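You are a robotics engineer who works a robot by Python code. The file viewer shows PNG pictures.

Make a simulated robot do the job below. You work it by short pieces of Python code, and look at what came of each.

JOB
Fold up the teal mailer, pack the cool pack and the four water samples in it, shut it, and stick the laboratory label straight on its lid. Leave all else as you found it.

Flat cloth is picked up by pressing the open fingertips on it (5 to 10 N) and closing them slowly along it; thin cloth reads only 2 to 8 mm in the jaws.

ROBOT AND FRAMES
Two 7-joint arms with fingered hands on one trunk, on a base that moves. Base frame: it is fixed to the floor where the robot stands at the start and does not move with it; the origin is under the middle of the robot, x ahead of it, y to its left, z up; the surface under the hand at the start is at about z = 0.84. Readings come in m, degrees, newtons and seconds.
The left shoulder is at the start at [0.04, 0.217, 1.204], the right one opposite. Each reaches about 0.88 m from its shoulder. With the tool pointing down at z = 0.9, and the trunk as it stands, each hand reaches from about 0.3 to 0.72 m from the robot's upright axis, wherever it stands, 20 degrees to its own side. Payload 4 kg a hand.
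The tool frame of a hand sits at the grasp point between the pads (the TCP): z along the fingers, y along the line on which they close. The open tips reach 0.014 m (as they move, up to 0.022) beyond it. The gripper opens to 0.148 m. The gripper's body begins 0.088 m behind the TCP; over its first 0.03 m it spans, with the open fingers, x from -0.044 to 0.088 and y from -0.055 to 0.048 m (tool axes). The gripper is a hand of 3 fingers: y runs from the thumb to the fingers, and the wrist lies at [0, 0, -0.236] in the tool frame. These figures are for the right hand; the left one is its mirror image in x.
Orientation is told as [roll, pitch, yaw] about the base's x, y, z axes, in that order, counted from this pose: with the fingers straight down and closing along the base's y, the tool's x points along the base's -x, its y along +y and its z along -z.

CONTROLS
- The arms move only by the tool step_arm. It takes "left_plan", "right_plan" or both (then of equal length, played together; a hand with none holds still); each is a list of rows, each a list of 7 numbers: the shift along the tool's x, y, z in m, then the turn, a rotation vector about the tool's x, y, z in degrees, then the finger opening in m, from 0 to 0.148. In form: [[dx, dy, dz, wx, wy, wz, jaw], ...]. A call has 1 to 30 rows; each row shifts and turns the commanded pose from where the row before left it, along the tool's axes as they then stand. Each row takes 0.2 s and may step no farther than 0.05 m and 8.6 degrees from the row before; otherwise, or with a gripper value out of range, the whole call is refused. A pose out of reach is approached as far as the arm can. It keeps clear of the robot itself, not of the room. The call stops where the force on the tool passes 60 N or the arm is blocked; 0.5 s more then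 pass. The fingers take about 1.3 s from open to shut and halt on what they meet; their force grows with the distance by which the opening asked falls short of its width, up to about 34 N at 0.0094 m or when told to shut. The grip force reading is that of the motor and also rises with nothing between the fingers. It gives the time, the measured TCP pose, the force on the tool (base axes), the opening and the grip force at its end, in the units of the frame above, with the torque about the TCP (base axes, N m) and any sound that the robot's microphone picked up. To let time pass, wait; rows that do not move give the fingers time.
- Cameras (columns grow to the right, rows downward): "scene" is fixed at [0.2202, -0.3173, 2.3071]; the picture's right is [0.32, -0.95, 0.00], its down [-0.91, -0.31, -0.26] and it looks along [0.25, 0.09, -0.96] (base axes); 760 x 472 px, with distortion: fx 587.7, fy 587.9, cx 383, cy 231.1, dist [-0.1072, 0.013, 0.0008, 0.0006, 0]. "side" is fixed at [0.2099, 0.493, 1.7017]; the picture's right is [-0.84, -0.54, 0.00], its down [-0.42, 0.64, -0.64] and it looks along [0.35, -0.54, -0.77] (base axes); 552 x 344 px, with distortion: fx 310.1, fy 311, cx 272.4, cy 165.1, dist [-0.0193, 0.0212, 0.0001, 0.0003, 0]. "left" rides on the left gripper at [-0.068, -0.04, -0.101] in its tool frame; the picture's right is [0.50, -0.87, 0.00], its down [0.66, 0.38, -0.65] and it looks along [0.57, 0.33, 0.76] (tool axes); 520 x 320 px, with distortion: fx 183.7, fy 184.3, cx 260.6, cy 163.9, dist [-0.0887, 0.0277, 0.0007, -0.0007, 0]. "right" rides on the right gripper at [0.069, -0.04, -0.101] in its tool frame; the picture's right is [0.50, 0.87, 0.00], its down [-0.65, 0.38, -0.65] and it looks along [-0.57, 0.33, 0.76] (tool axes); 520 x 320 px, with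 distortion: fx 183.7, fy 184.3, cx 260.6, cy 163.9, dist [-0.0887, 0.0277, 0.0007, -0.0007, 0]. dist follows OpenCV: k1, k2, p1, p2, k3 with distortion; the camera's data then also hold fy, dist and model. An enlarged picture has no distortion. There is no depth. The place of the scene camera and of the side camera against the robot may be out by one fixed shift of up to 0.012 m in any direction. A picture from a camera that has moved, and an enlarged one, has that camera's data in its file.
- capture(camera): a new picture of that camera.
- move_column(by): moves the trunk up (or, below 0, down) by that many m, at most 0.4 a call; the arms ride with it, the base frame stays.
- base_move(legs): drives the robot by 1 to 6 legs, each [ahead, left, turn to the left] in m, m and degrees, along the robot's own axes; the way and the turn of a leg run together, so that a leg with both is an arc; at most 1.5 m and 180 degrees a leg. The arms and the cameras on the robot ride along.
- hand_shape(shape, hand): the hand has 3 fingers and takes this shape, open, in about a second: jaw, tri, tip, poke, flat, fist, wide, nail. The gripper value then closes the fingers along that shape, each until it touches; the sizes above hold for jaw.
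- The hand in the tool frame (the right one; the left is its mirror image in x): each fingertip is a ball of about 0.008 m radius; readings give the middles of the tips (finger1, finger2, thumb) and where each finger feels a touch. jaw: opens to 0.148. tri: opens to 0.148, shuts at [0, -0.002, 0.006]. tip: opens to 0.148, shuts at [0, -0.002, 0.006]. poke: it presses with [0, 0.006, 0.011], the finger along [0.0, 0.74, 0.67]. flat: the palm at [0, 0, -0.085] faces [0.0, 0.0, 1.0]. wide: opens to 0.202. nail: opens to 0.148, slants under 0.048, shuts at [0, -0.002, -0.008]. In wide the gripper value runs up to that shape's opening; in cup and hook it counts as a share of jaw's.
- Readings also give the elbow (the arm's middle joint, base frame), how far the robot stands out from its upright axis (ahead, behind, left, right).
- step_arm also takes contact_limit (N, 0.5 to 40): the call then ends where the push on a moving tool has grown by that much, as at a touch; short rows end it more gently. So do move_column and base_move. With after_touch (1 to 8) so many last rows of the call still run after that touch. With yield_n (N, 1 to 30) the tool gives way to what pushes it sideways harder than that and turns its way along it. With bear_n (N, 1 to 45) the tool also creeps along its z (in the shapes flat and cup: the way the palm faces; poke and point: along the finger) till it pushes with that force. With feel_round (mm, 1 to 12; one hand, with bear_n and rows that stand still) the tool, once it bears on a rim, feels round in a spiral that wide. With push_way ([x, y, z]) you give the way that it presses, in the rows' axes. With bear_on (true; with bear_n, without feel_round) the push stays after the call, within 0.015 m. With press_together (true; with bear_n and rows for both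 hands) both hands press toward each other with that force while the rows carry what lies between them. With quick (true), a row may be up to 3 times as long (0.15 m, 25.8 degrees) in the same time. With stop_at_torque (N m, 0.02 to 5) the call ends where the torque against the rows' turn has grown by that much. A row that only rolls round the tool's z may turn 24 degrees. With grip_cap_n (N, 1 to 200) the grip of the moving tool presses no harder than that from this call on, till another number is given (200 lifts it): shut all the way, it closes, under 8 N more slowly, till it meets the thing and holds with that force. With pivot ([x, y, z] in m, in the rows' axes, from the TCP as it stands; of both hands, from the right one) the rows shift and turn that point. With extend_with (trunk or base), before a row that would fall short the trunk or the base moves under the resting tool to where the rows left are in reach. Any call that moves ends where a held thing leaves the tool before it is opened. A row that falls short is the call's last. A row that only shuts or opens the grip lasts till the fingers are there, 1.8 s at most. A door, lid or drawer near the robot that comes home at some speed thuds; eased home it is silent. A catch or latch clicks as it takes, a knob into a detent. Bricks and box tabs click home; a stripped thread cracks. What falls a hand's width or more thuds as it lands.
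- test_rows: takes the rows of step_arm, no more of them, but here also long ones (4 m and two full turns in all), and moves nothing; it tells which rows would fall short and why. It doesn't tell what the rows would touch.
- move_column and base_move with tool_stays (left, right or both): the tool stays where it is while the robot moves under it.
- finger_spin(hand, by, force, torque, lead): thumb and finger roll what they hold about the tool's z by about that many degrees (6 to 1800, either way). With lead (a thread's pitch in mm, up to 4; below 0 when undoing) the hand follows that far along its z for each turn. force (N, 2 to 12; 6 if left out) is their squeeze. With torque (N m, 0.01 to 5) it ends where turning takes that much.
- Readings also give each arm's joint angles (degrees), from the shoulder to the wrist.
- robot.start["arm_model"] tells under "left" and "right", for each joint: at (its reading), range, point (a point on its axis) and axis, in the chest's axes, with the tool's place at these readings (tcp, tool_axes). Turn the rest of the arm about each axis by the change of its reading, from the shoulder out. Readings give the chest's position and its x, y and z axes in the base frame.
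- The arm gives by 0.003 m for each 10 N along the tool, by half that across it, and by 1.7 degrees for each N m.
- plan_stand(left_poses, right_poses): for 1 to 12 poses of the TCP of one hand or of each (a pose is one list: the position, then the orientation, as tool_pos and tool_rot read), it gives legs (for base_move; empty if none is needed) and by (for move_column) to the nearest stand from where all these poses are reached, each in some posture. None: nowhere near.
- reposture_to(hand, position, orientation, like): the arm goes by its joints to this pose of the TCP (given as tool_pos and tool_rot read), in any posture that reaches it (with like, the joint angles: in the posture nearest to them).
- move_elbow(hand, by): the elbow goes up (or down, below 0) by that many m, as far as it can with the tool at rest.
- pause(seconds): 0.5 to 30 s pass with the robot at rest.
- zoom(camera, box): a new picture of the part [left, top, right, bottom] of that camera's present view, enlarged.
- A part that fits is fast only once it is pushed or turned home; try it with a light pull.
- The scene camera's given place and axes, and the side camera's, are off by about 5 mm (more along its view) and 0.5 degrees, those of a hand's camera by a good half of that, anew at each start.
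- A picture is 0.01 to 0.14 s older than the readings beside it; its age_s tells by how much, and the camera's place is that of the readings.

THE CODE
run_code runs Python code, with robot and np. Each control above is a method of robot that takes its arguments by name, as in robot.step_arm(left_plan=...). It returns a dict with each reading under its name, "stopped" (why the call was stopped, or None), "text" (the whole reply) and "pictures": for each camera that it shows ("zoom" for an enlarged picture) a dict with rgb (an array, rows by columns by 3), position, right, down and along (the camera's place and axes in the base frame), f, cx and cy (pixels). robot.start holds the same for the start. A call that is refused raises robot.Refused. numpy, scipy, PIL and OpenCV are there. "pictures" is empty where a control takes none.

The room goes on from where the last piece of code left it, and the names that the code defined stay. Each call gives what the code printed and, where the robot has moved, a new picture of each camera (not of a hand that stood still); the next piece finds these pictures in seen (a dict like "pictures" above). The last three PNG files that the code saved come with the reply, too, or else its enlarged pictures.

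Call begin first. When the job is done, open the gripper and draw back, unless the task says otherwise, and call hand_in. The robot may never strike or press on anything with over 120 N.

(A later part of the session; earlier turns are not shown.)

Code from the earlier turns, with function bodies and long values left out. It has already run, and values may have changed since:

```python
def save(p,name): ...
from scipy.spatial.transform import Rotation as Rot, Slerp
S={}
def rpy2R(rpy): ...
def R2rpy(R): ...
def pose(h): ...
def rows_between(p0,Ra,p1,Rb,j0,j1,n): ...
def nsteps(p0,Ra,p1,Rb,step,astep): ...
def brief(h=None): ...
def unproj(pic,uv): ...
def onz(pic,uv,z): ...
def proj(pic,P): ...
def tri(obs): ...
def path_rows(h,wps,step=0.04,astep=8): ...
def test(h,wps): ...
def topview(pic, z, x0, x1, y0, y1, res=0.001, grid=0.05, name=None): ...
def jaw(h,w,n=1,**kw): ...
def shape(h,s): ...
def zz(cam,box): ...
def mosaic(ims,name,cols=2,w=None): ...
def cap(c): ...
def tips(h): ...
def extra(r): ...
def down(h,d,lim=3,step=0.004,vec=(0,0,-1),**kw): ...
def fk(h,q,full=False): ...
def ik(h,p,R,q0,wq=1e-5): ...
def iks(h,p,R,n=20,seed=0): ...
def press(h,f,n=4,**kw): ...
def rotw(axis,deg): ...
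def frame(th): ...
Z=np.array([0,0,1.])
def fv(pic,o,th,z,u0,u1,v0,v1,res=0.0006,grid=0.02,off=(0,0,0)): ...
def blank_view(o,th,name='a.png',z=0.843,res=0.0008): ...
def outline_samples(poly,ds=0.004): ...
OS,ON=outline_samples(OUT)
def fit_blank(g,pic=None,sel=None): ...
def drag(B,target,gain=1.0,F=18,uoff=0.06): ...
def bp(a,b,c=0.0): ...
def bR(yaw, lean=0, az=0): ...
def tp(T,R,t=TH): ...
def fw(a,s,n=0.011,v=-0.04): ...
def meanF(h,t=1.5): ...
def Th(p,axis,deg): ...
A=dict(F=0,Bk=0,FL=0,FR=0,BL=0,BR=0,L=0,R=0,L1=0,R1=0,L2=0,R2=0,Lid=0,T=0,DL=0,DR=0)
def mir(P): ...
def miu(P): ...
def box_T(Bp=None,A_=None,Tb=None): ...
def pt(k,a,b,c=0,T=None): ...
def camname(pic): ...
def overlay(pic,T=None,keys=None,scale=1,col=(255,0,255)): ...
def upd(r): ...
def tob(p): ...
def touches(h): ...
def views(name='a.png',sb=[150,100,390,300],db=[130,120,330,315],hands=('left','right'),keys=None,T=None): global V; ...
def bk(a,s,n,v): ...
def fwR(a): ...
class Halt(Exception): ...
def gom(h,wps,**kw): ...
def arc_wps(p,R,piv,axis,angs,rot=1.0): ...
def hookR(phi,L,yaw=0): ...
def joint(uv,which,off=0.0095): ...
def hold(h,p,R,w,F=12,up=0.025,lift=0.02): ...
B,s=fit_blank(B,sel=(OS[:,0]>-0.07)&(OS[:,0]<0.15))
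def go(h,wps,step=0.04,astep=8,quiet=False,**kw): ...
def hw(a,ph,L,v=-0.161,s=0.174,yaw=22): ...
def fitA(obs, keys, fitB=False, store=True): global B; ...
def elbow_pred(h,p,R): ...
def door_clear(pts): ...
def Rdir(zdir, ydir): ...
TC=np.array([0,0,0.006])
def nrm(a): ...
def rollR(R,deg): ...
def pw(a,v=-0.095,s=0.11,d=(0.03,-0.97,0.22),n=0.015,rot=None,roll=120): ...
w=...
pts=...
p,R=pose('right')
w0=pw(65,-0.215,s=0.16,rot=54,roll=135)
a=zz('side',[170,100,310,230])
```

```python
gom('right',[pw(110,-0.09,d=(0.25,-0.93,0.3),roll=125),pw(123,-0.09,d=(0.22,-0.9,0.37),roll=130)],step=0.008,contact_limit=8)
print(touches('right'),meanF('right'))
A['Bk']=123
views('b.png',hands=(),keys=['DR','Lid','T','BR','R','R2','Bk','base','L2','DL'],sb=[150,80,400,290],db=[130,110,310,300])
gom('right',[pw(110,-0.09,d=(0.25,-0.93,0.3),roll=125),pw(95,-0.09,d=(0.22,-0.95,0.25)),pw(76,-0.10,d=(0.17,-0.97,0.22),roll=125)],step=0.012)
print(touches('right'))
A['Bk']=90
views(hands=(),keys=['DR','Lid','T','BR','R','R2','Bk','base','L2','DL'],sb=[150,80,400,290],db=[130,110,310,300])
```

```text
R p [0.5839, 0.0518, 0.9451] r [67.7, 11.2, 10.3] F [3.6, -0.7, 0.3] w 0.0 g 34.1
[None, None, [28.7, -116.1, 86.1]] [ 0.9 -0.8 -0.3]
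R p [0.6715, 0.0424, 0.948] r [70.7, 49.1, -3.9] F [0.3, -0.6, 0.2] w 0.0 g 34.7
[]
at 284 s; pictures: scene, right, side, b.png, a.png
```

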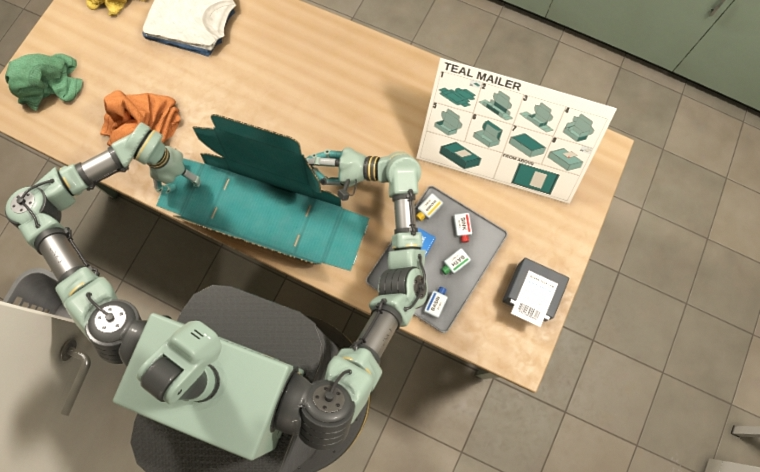

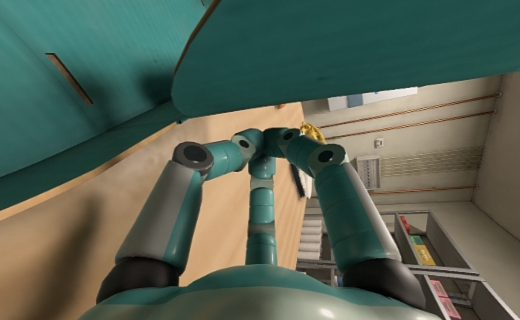

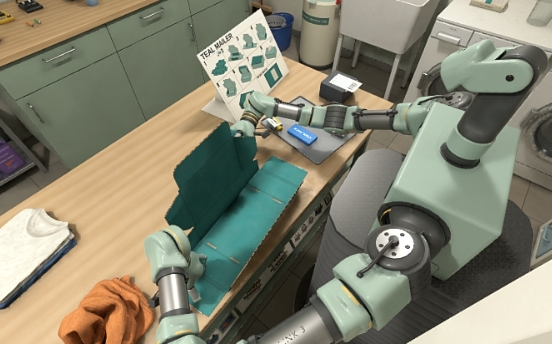

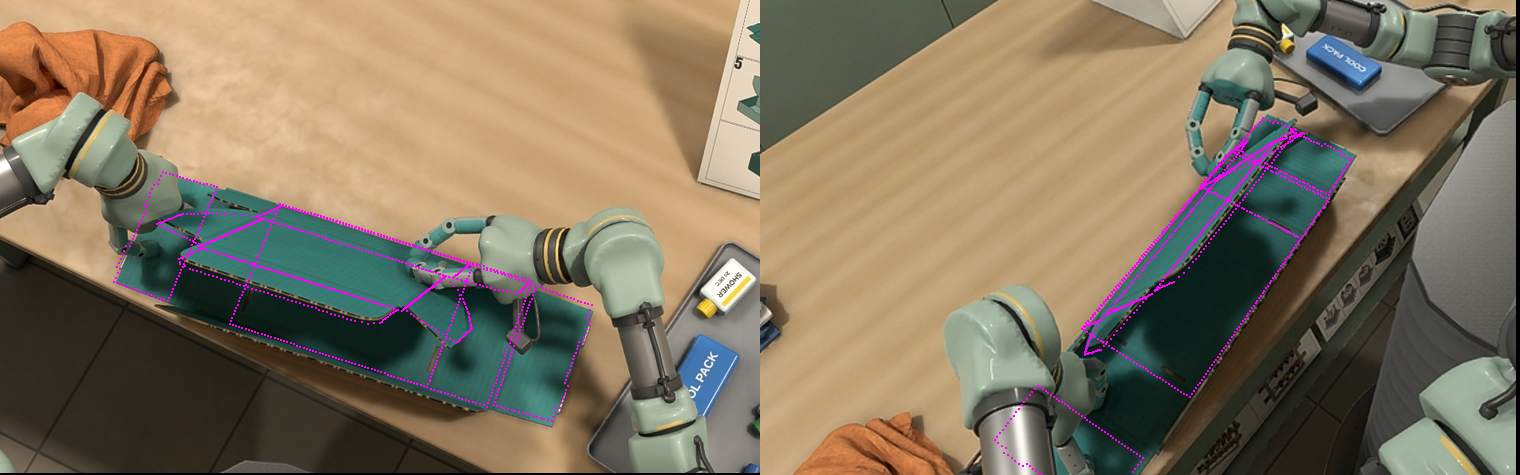

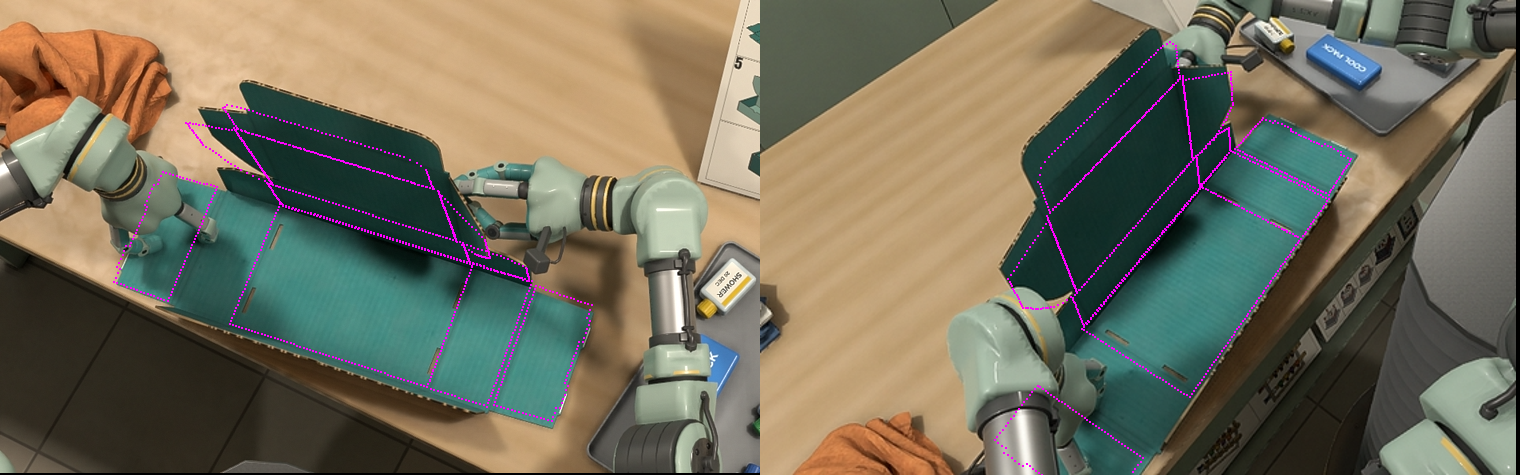

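```python
selS=(np.abs(OS[:,1])>0.2)&(np.abs(OS[:,0])<0.08)
Bn,s=fit_blank(B,sel=selS,pic=V['scene']);print(B,Bn,s);B=Bn
gom('right',[pw(95,-0.09,d=(0.22,-0.95,0.25)),pw(110,-0.09,d=(0.25,-0.93,0.3),roll=125),pw(123,-0.09,d=(0.22,-0.9,0.37),roll=130),pw(130.5,-0.09,d=(0.22,-0.88,0.42),roll=135)],step=0.008,contact_limit=8)
print(touches('right'),meanF('right'))
A['Bk']=129
views('b.png',hands=(),keys=['DR','Lid','T','BR','R','R2','Bk','base','L2','DL'],sb=[150,80,400,290],db=[130,110,310,300])
gom('right',[pw(110,-0.09,d=(0.25,-0.93,0.3),roll=125),pw(95,-0.09,d=(0.22,-0.95,0.25)),pw(80,-0.10,d=(0.17,-0.97,0.22),roll=125)],step=0.012)
print(touches('right'))
A['Bk']=90
views(hands=(),keys=['DR','Lid','T','BR','BL','R','R2','Bk','base','L2','DL'],sb=[150,80,400,290],db=[130,110,310,300])
```

```text
[0.5481 0.1468 1.0011] [0.544  0.1428 0.3682] 0.96
R p [0.5652, 0.048, 0.9392] r [64.7, 9.3, 9.7] F [1.6, -0.4, 1.7] w 0.0 g 33.8
[] [ 1.3 -0.8  0.3]
R p [0.6577, 0.0388, 0.948] r [72.0, 45.7, -2.3] F [0.7, 0.2, -0.1] w 0.0 g 34.2
[]
at 293 s; pictures: scene, right, side, b.png, a.png
```

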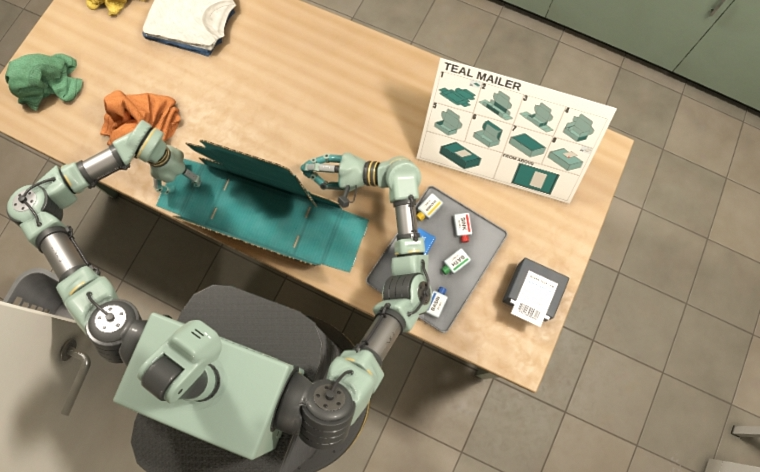

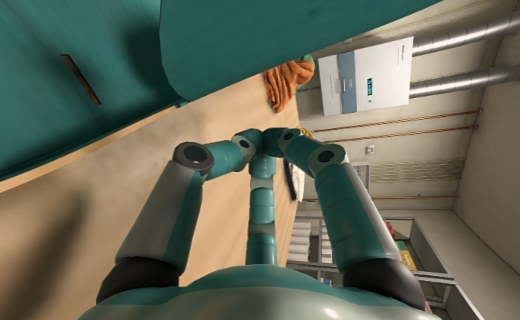

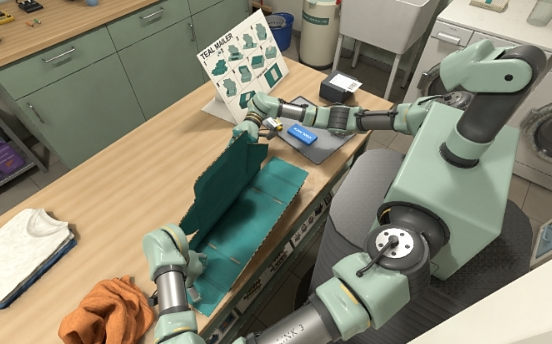

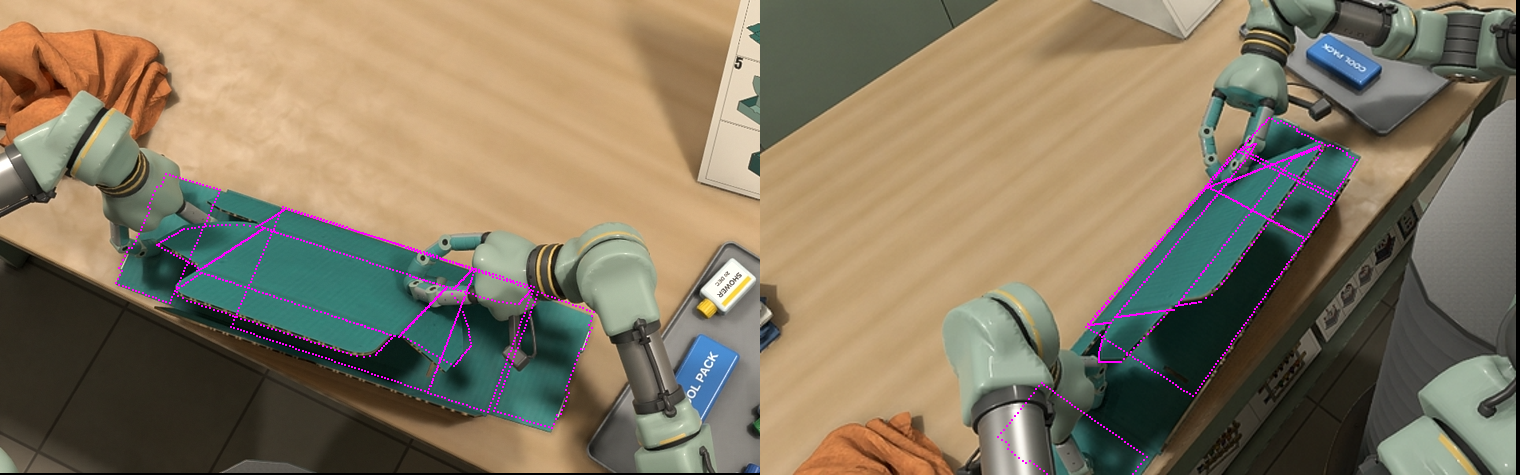

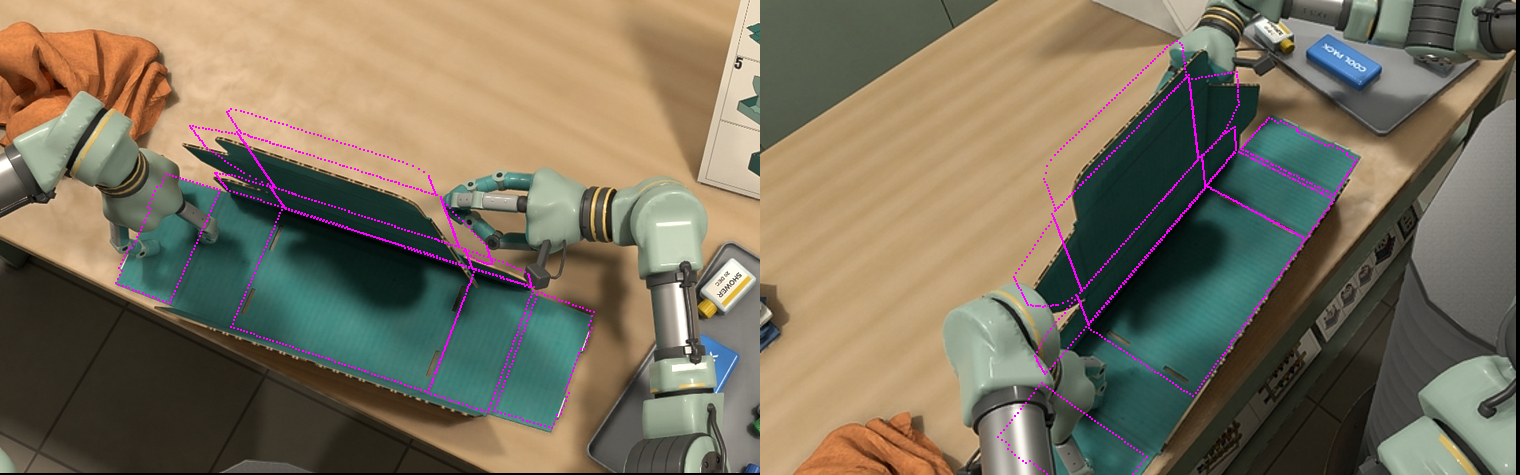

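```python
fitA([('scene',(183,145),'DL',278,176.5),('side',(1258,86),'DR',278,-176.5),('side',(1069,222),'Lid',307,113),('side',(1209,84),'Lid',307,-113),('scene',(214,175),'BL',134,195.5)],['Bk','Lid','DR'])
press('left',36,bear_on=True)
gom('right',[pw(78,-0.21,s=0.14,d=(0.05,-0.95,0.3),roll=125)],step=0.02)
Rf=bR(-20,37,190)
w=[tp(bp(0.06,-0.25,0.19),bR(-20,30,-100),TC),tp(bp(-0.03,-0.2,0.17),Rf,TC),tp(bp(-0.015,-0.135,0.147),Rf,TC)]
p,R=pose('right');print(R.round(2))
test('right',w+[tp(bp(0.163,-0.166,0.125),Rf,TC)])
def trace(h,wps,n=4):
    p,R=pose(h);sx=1 if h=='right' else -1
    for w_ in wps:
        p1=w_[0];R1=w_[1] if len(w_)>1 and w_[1] is not None else R
        for t in np.linspace(0,1,n+1)[1:]:
            Rt=R@Rot.from_rotvec(Rot.from_matrix(R.T@R1).as_rotvec()*t).as_matrix();pp=p+(p1-p)*t
            print('tcp',tob(pp).round(),'cam',tob(pp+Rt@np.array([sx*0.069,-0.04,-0.101])).round(),'wrist',tob(pp+Rt@np.array([0,0,-0.236])).round())
        p,R=p1,R1
trace('right',w,3)
```

```text
{'Bk': np.float64(94.6), 'Lid': np.float64(2.8), 'DR': np.float64(34.3)} [] res [-0.9 -1.5 -1.7  0.9  1.8  2.8 -1.9  0.2 -0.5  0.6]
L p [0.5513, 0.3706, 0.8597] r [1.0, 1.9, 121.4] F [-1.7, 2.2, 38.0] w 0.0531 g 0.0
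left_touch: [[-0.0328, 0.0137, 0.0152], -, [-0.0053, -0.038, 0.0156]] | left joints allow a turn about the tool's z of: [220.0, -160.0]
R p [0.6684, -0.0716, 0.9782] r [64.9, 44.8, -14.7] F [0.5, 0.0, -0.4] w 0.0 g 34.0
[[-0.69  0.72 -0.06]
 [ 0.18  0.25  0.95]
 [ 0.7   0.64 -0.3 ]]
every row is in reach
right fingertips at the last pose, as now bent (base frame): [[0.706, -0.016, 0.967], [0.713, -0.02, 0.973], [0.707, -0.025, 0.968]]
tcp [ 102. -228.  155.] cam [  28. -312.  219.] wrist [ 113. -427.  281.]
tcp [  81. -240.  175.] cam [   1. -313.  246.] wrist [  81. -402.  347.]
tcp [  60. -253.  195.] cam [ -27. -313.  269.] wrist [  39. -369.  400.]
tcp [  28. -236.  188.] cam [ -73. -282.  252.] wrist [ -34. -323.  398.]
tcp [  -2. -218.  182.] cam [-116. -251.  232.] wrist [-106. -274.  386.]
tcp [ -34. -201.  175.] cam [-156. -222.  208.] wrist [-173. -225.  363.]
tcp [ -29. -179.  167.] cam [-151. -201.  200.] wrist [-168. -204.  356.]
tcp [ -24. -157.  160.] cam [-146. -179.  192.] wrist [-163. -182.  348.]
tcp [ -19. -136.  152.] cam [-141. -157.  184.] wrist [-158. -160.  340.]
at 297 s; pictures: scene, right, side
```

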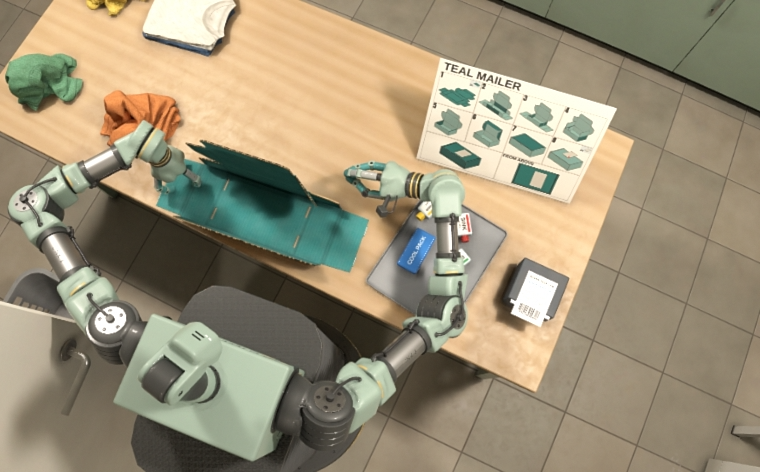

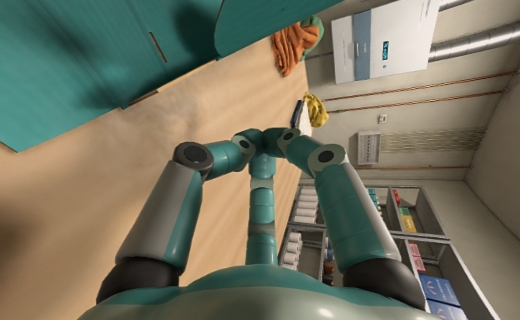

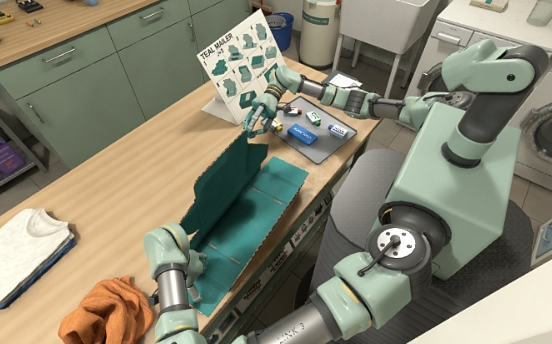

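```python
Rf=bR(10,35,185)
w=[tp(bp(0.06,-0.25,0.19),bR(-10,30,-100),TC),tp(bp(-0.02,-0.21,0.17),Rf,TC),tp(bp(-0.005,-0.152,0.147),Rf,TC)]
gom('right',w,step=0.03)
gom('right',[tp(bp(0.045,-0.162,0.148),Rf,TC),tp(bp(0.115,-0.164,0.143),Rf,TC)],step=0.008,contact_limit=6)
print(touches('right'),meanF('right'),tob(tips('right')).mean(0))
A['Bk']=74;A['DR']=0;A['Lid']=-3
KL=['DR','Lid','T','BR','BL','R','R2','Bk','base','L2','DL']
views(hands=('right',),keys=KL,sb=[150,60,400,290],db=[130,100,310,300])
```

```text
R p [0.5382, -0.0078, 0.9957] r [-3.6, -35.1, 11.3] F [1.2, -0.2, 0.4] w 0.0 g 34.0
R p [0.6555, -0.0214, 0.9889] r [-3.6, -34.9, 11.8] F [0.1, 0.0, 0.2] w 0.0 g 7.4
[] [-0.6 -1.1 -0.2] [ 114.26666667 -163.7         140.8       ]
at 308 s; pictures: scene, right, side, a.png
```

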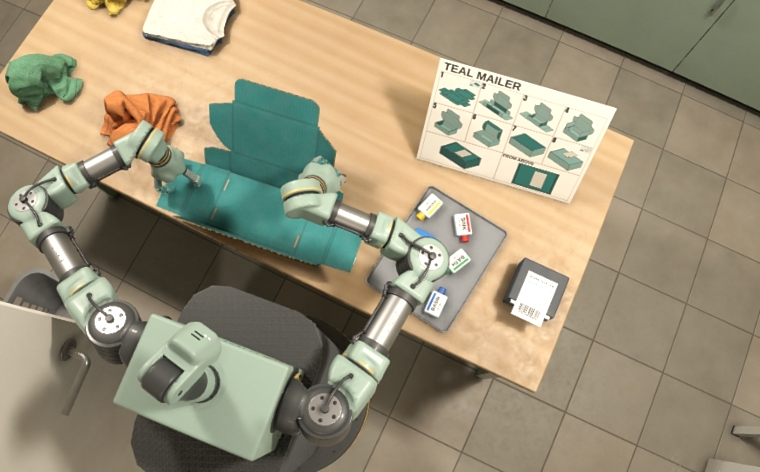

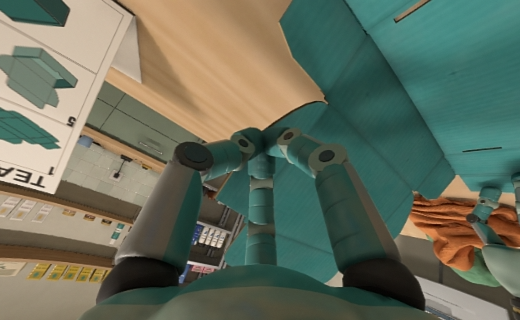

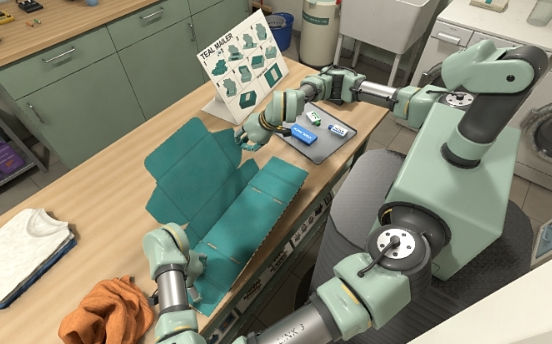

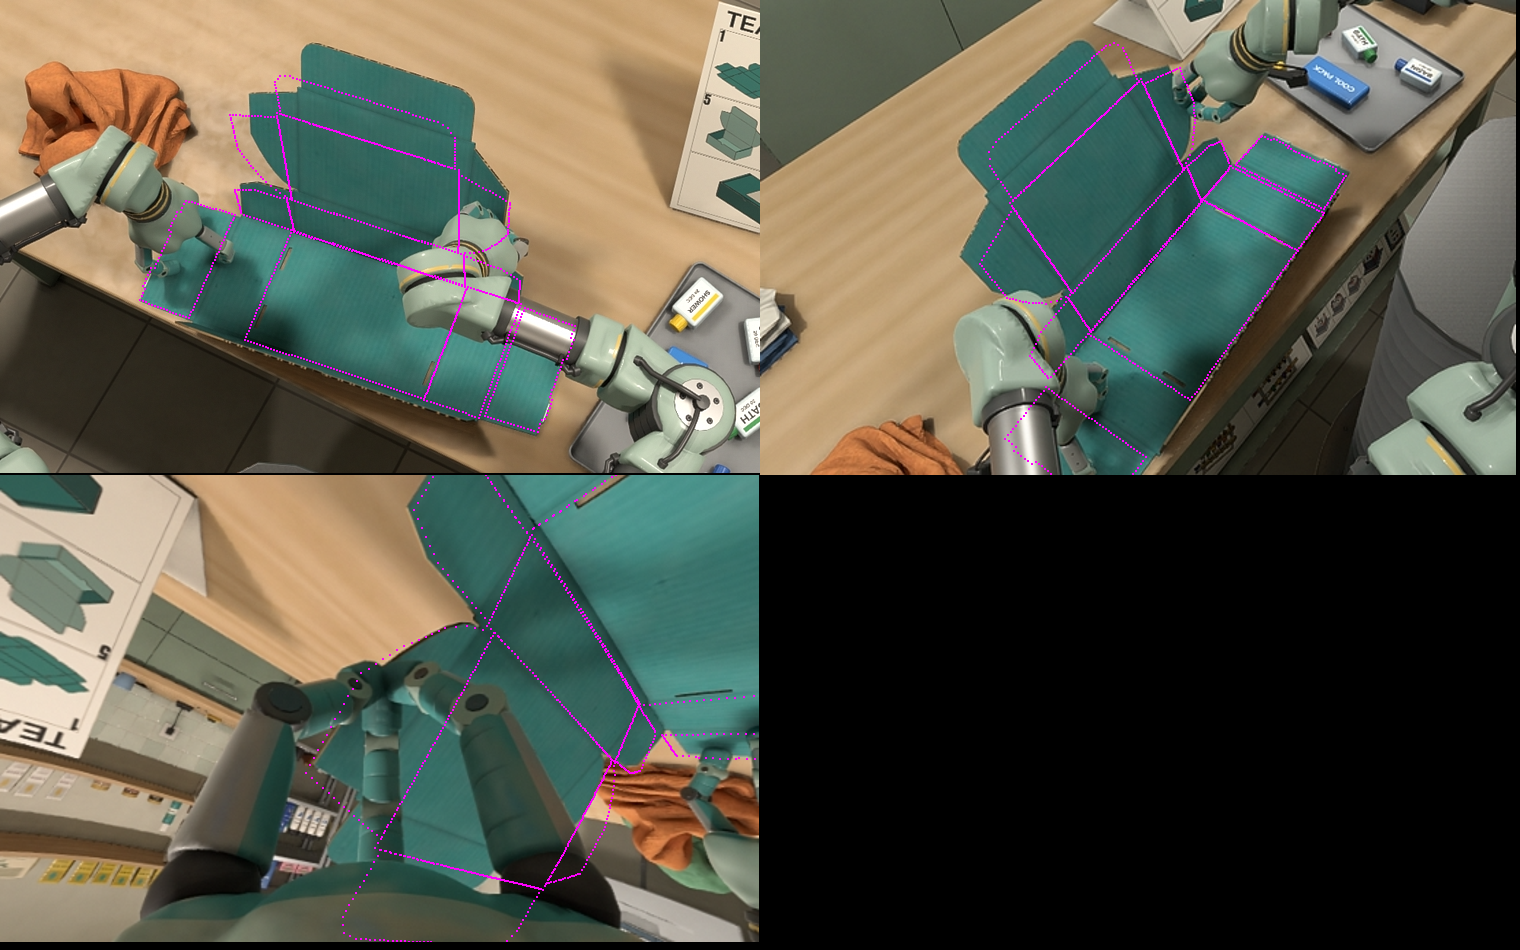

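```python
gom('right',[tp(bp(0.045,-0.162,0.148),Rf,TC),tp(bp(-0.005,-0.165,0.15),Rf,TC)],step=0.015)
gom('right',[tp(bp(-0.01,-0.23,0.22),bR(0,15,-90),TC)],step=0.03)
A['Bk']=91;A['DR']=32;A['Lid']=1
views(hands=('right',),keys=KL,sb=[150,80,400,290],db=[130,100,310,300])
```

```text
R p [0.5373, -0.0213, 0.9995] r [-3.6, -34.8, 11.4] F [1.4, -0.3, -0.7] w 0.0 g 33.7
R p [0.5368, -0.0906, 1.0695] r [15.3, 0.1, 0.6] F [-0.2, 0.1, 0.0] w 0.0 g 33.7
at 312 s; pictures: scene, right, side, a.png
```

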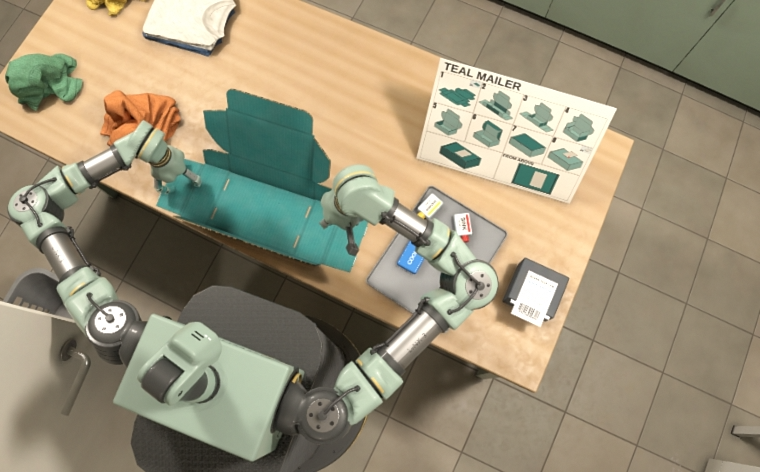

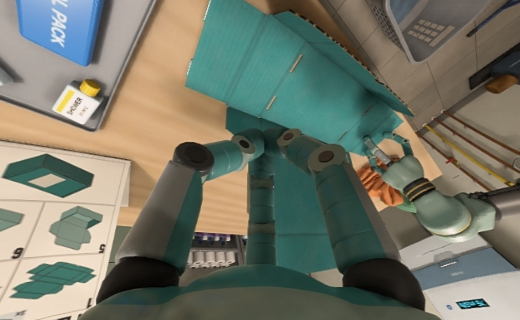

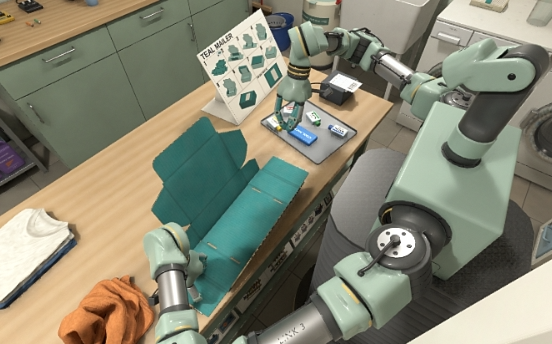

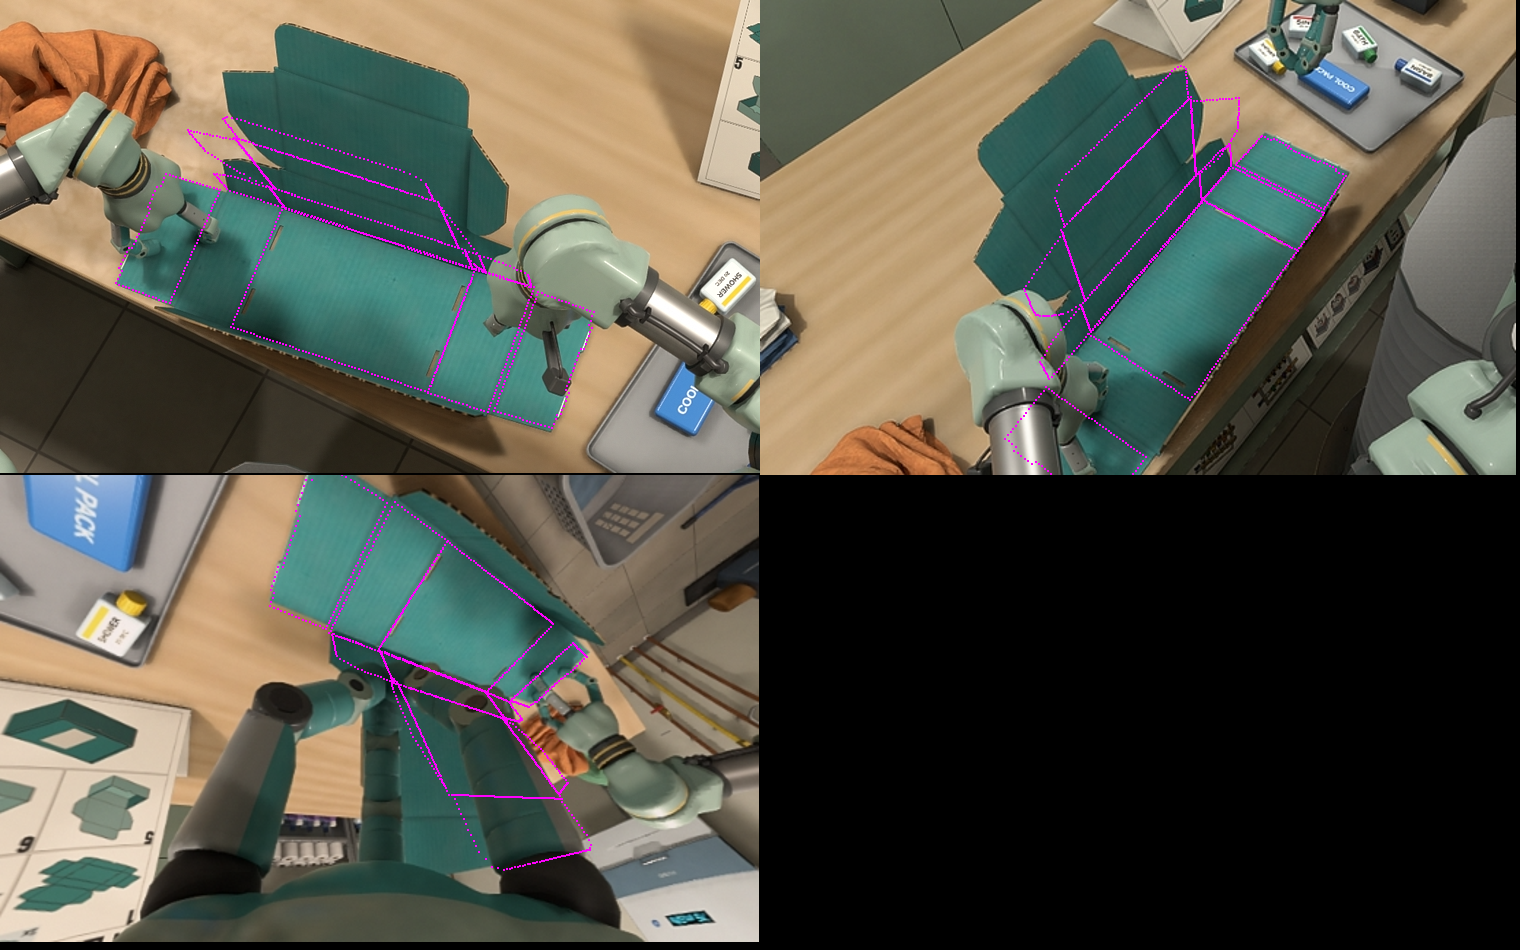

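```python
A['Bk']=69;A['DR']=15
fitA([('scene',(223,71),'DL',278,176.5),('scene',(509,184),'DR',278,-176.5),('scene',(471,129),'Lid',307,-113),('side',(1183,66),'DR',278,-176.5),('side',(1123,76),'Lid',307,-113),('side',(1000,199),'Lid',307,113),('side',(973,262),'DL',278,176.5),('scene',(222,160),'BL',134,195.5)],['Bk','Lid','DR','DL'])
views(hands=(),keys=KL,sb=[150,80,400,290],db=[130,100,310,300])
```

```text
{'Bk': np.float64(71.4), 'Lid': np.float64(-6.3), 'DR': np.float64(30.4), 'DL': np.float64(1.8)} [] res [-1.2  0.1  0.4 -1.4  1.8 -1.1  0.1  4.2  5.1  1.2 -0.7  0.5 -1.  -1.6
 -0.5  0.2]
at 312 s; pictures: a.png
```

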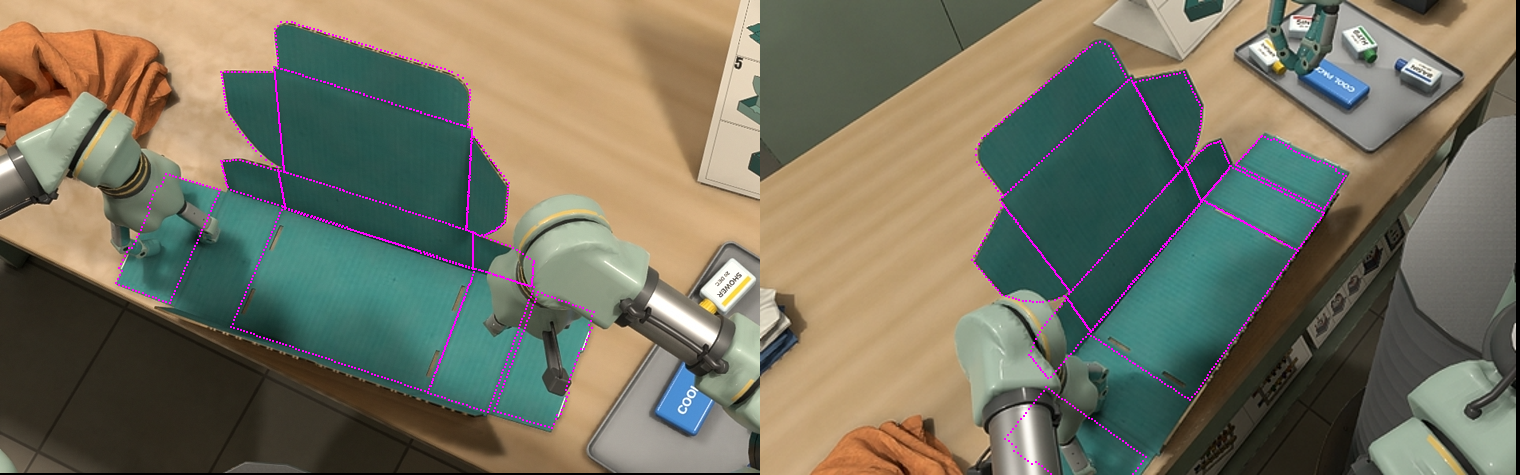

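```python
A.update(Bk=70,Lid=-4,DR=29,DL=0)
def flap_pose(Ad,k='DR',uv=(268,-153),beta=18,fwd=0,up=0.0,side=0.0,twist=0):
    T=box_T(None,Ad);M=T[k][:3,:3];es,ev,en=M.T;sg=np.sign(uv[1])
    z=-(np.cos(np.radians(beta))*es+sg*np.sin(np.radians(beta))*ev)
    R=np.stack([np.cross(en,z),en,z],1)
    R=rotw(frame(B[2])[1],-fwd)@R
    P_=pt(k,uv[0],uv[1],-1.5,T)+up*es+side*en
    return (P_-R@np.array([0,-0.002,0.006]),R)
w=[flap_pose({},fwd=18,up=0.05,side=0.01)+(0.05,),flap_pose({},fwd=18,side=0.008)+(0.05,)]
test('right',w+[flap_pose(dict(Bk=90,Lid=0,DR=20)),flap_pose(dict(Bk=123,Lid=4,DR=20),fwd=-10),flap_pose(dict(Bk=90,Lid=0,DR=-25))])
trace('right',w,3)
```

```text
every row is in reach
right fingertips at the last pose, as now bent (base frame): [[0.636, -0.011, 1.028], [0.633, -0.003, 1.032], [0.642, -0.004, 1.03]]
tcp [  42. -204.  230.] cam [ -10. -289.  310.] wrist [  39. -265.  458.]
tcp [  93. -174.  233.] cam [  64. -273.  310.] wrist [  86. -236.  460.]
tcp [ 144. -144.  236.] cam [ 140. -248.  312.] wrist [ 133. -208.  463.]
tcp [ 138. -144.  220.] cam [ 134. -248.  296.] wrist [ 126. -208.  447.]
tcp [ 132. -145.  205.] cam [ 128. -249.  281.] wrist [ 120. -208.  432.]
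tcp [ 126. -145.  190.] cam [ 122. -249.  265.] wrist [ 114. -209.  416.]
at 312 s; pictures: scene, side
```

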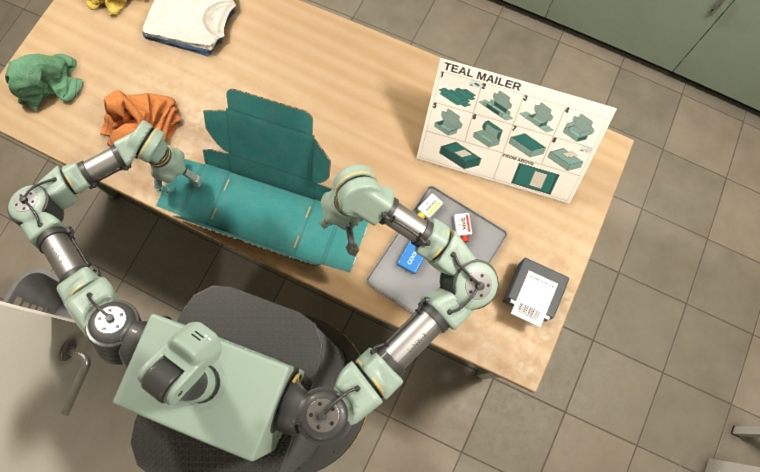

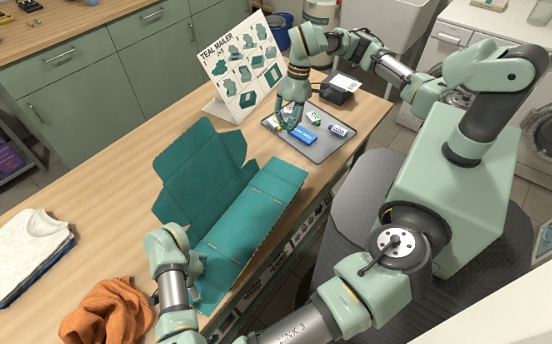

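```python
jaw('right',0.05,2)
gom('right',[(w[0][0]+[-0.03,-0.02,0.01],w[0][1],0.05),w[0]],step=0.03)
a=cap('right')
gom('right',[w[1]],step=0.01,contact_limit=3)
b=cap('right')
gom('right',[flap_pose({},fwd=18)+(0.02,5)])
jaw('right',0.0,1,grip_cap_n=25);brief('right');print(touches('right'))
views(hands=('right',),keys=KL,sb=[150,80,400,290],db=[130,100,310,300]);mosaic([a,b],'b.png')
```

```text
R p [0.6866, 0.0006, 1.0769] r [5.3, -14.9, 59.5] F [-0.1, -0.3, -0.6] w 0.0507 g 0.2
R p [0.6723, -0.0025, 1.0328] r [5.3, -15.1, 59.8] F [0.5, -0.2, 0.6] w 0.0507 g 0.1
R p [0.6787, -0.0048, 1.0303] r [5.3, -15.1, 59.8] F [-0.1, 0.7, -1.1] w 0.0204 g 0.0
R p [0.6782, -0.0045, 1.0303] r [5.3, -15.1, 60.0] F [-1.4, 1.4, 0.4] w 0.0026 g 24.8
[None, None, [139.2, -149.7, 182.6]]
at 322 s; pictures: scene, right, side, a.png, b.png
```

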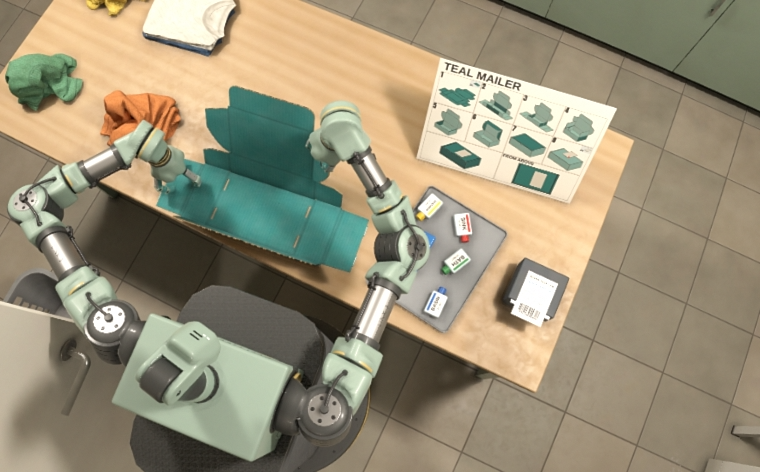

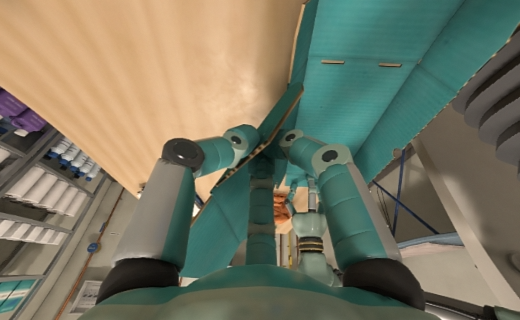

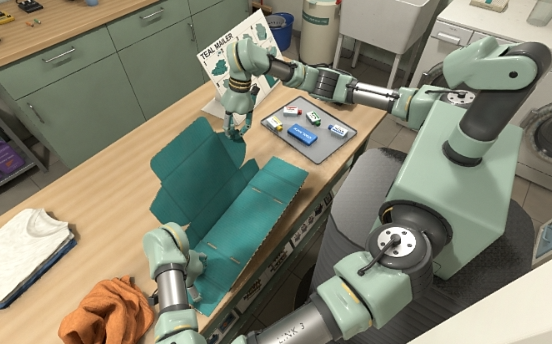

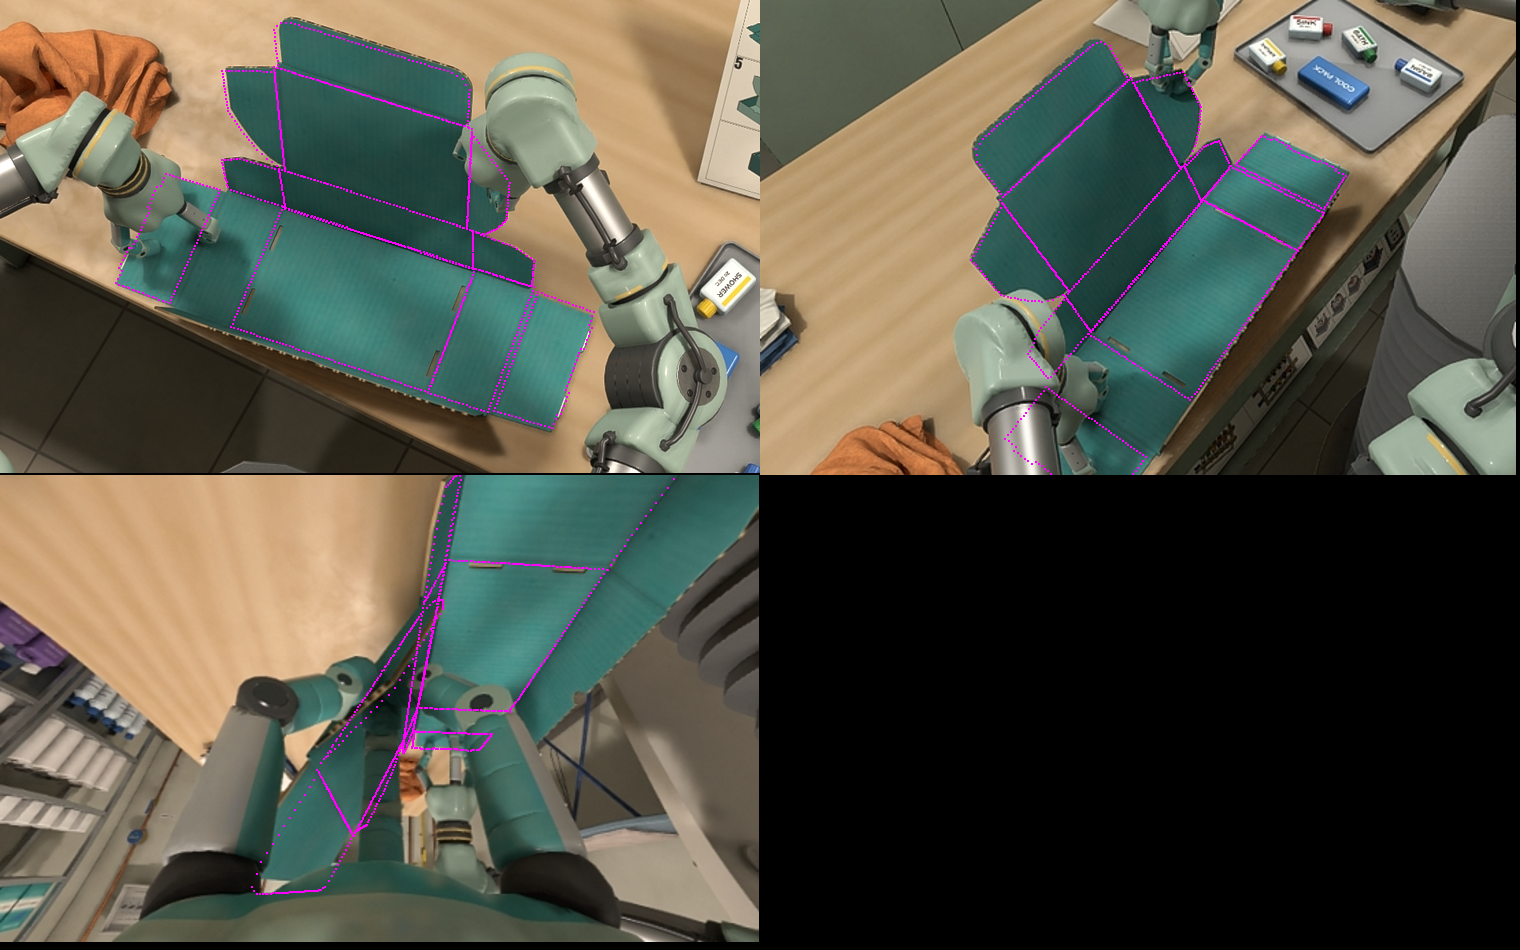

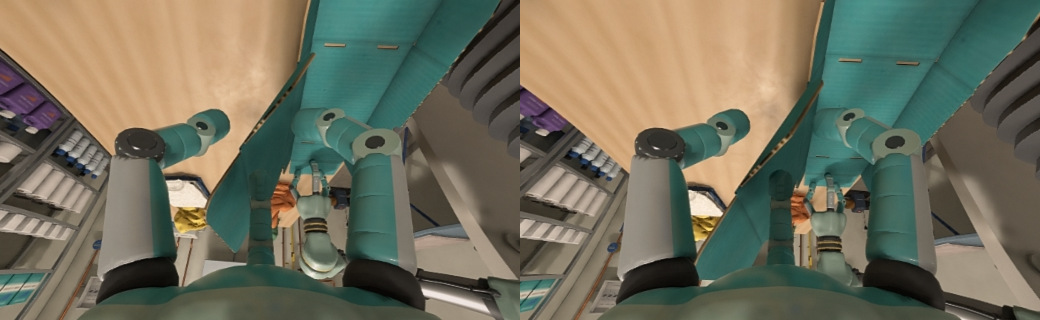

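```python
w=[flap_pose(dict(Bk=b_,Lid=l_,DR=d_),fwd=f_) for b_,l_,d_,f_ in[(80,0,25,15),(90,1,22,10),(100,2,20,5),(110,3,20,0),(123,3,20,-5)]]
gom('right',w,step=0.012,astep=4);print(meanF('right'))
A.update(Bk=123,Lid=3,DR=20)
views('b.png',hands=(),keys=KL,sb=[150,80,400,290],db=[130,100,310,300])
w=[flap_pose(dict(Bk=b_,Lid=l_,DR=d_),fwd=f_) for b_,l_,d_,f_ in[(110,2,18,0),(98,1,12,5),(94,0,0,5),(92,0,-12,5),(92,0,-22,5)]]
gom('right',w,step=0.012,astep=4);print(meanF('right'),S['right_moment'])
A.update(Bk=92,Lid=0,DR=-22)
views(hands=('right',),keys=KL,sb=[150,80,400,290],db=[130,100,310,300])
```

```text
R p [0.5023, -0.0085, 0.9971] r [-31.9, -25.7, 82.8] F [-1.8, 0.7, 5.3] w 0.0028 g 25.1
!! right hand out of reach, approached as far as the arm can: row 17 (row 17: joint 4 at its end (1 is at the shoulder); short by 0.004 m and 1.0 degrees)
[-2.4  0.4  5.8]
R p [0.6327, -0.0142, 1.0363] r [-6.5, -14.9, 113.4] F [1.3, -6.2, 4.8] w 0.0031 g 25.1
[ 0.  -7.   4.6] [0.09, 0.03, -0.1]
at 333 s; pictures: scene, right, side, b.png, a.png
```

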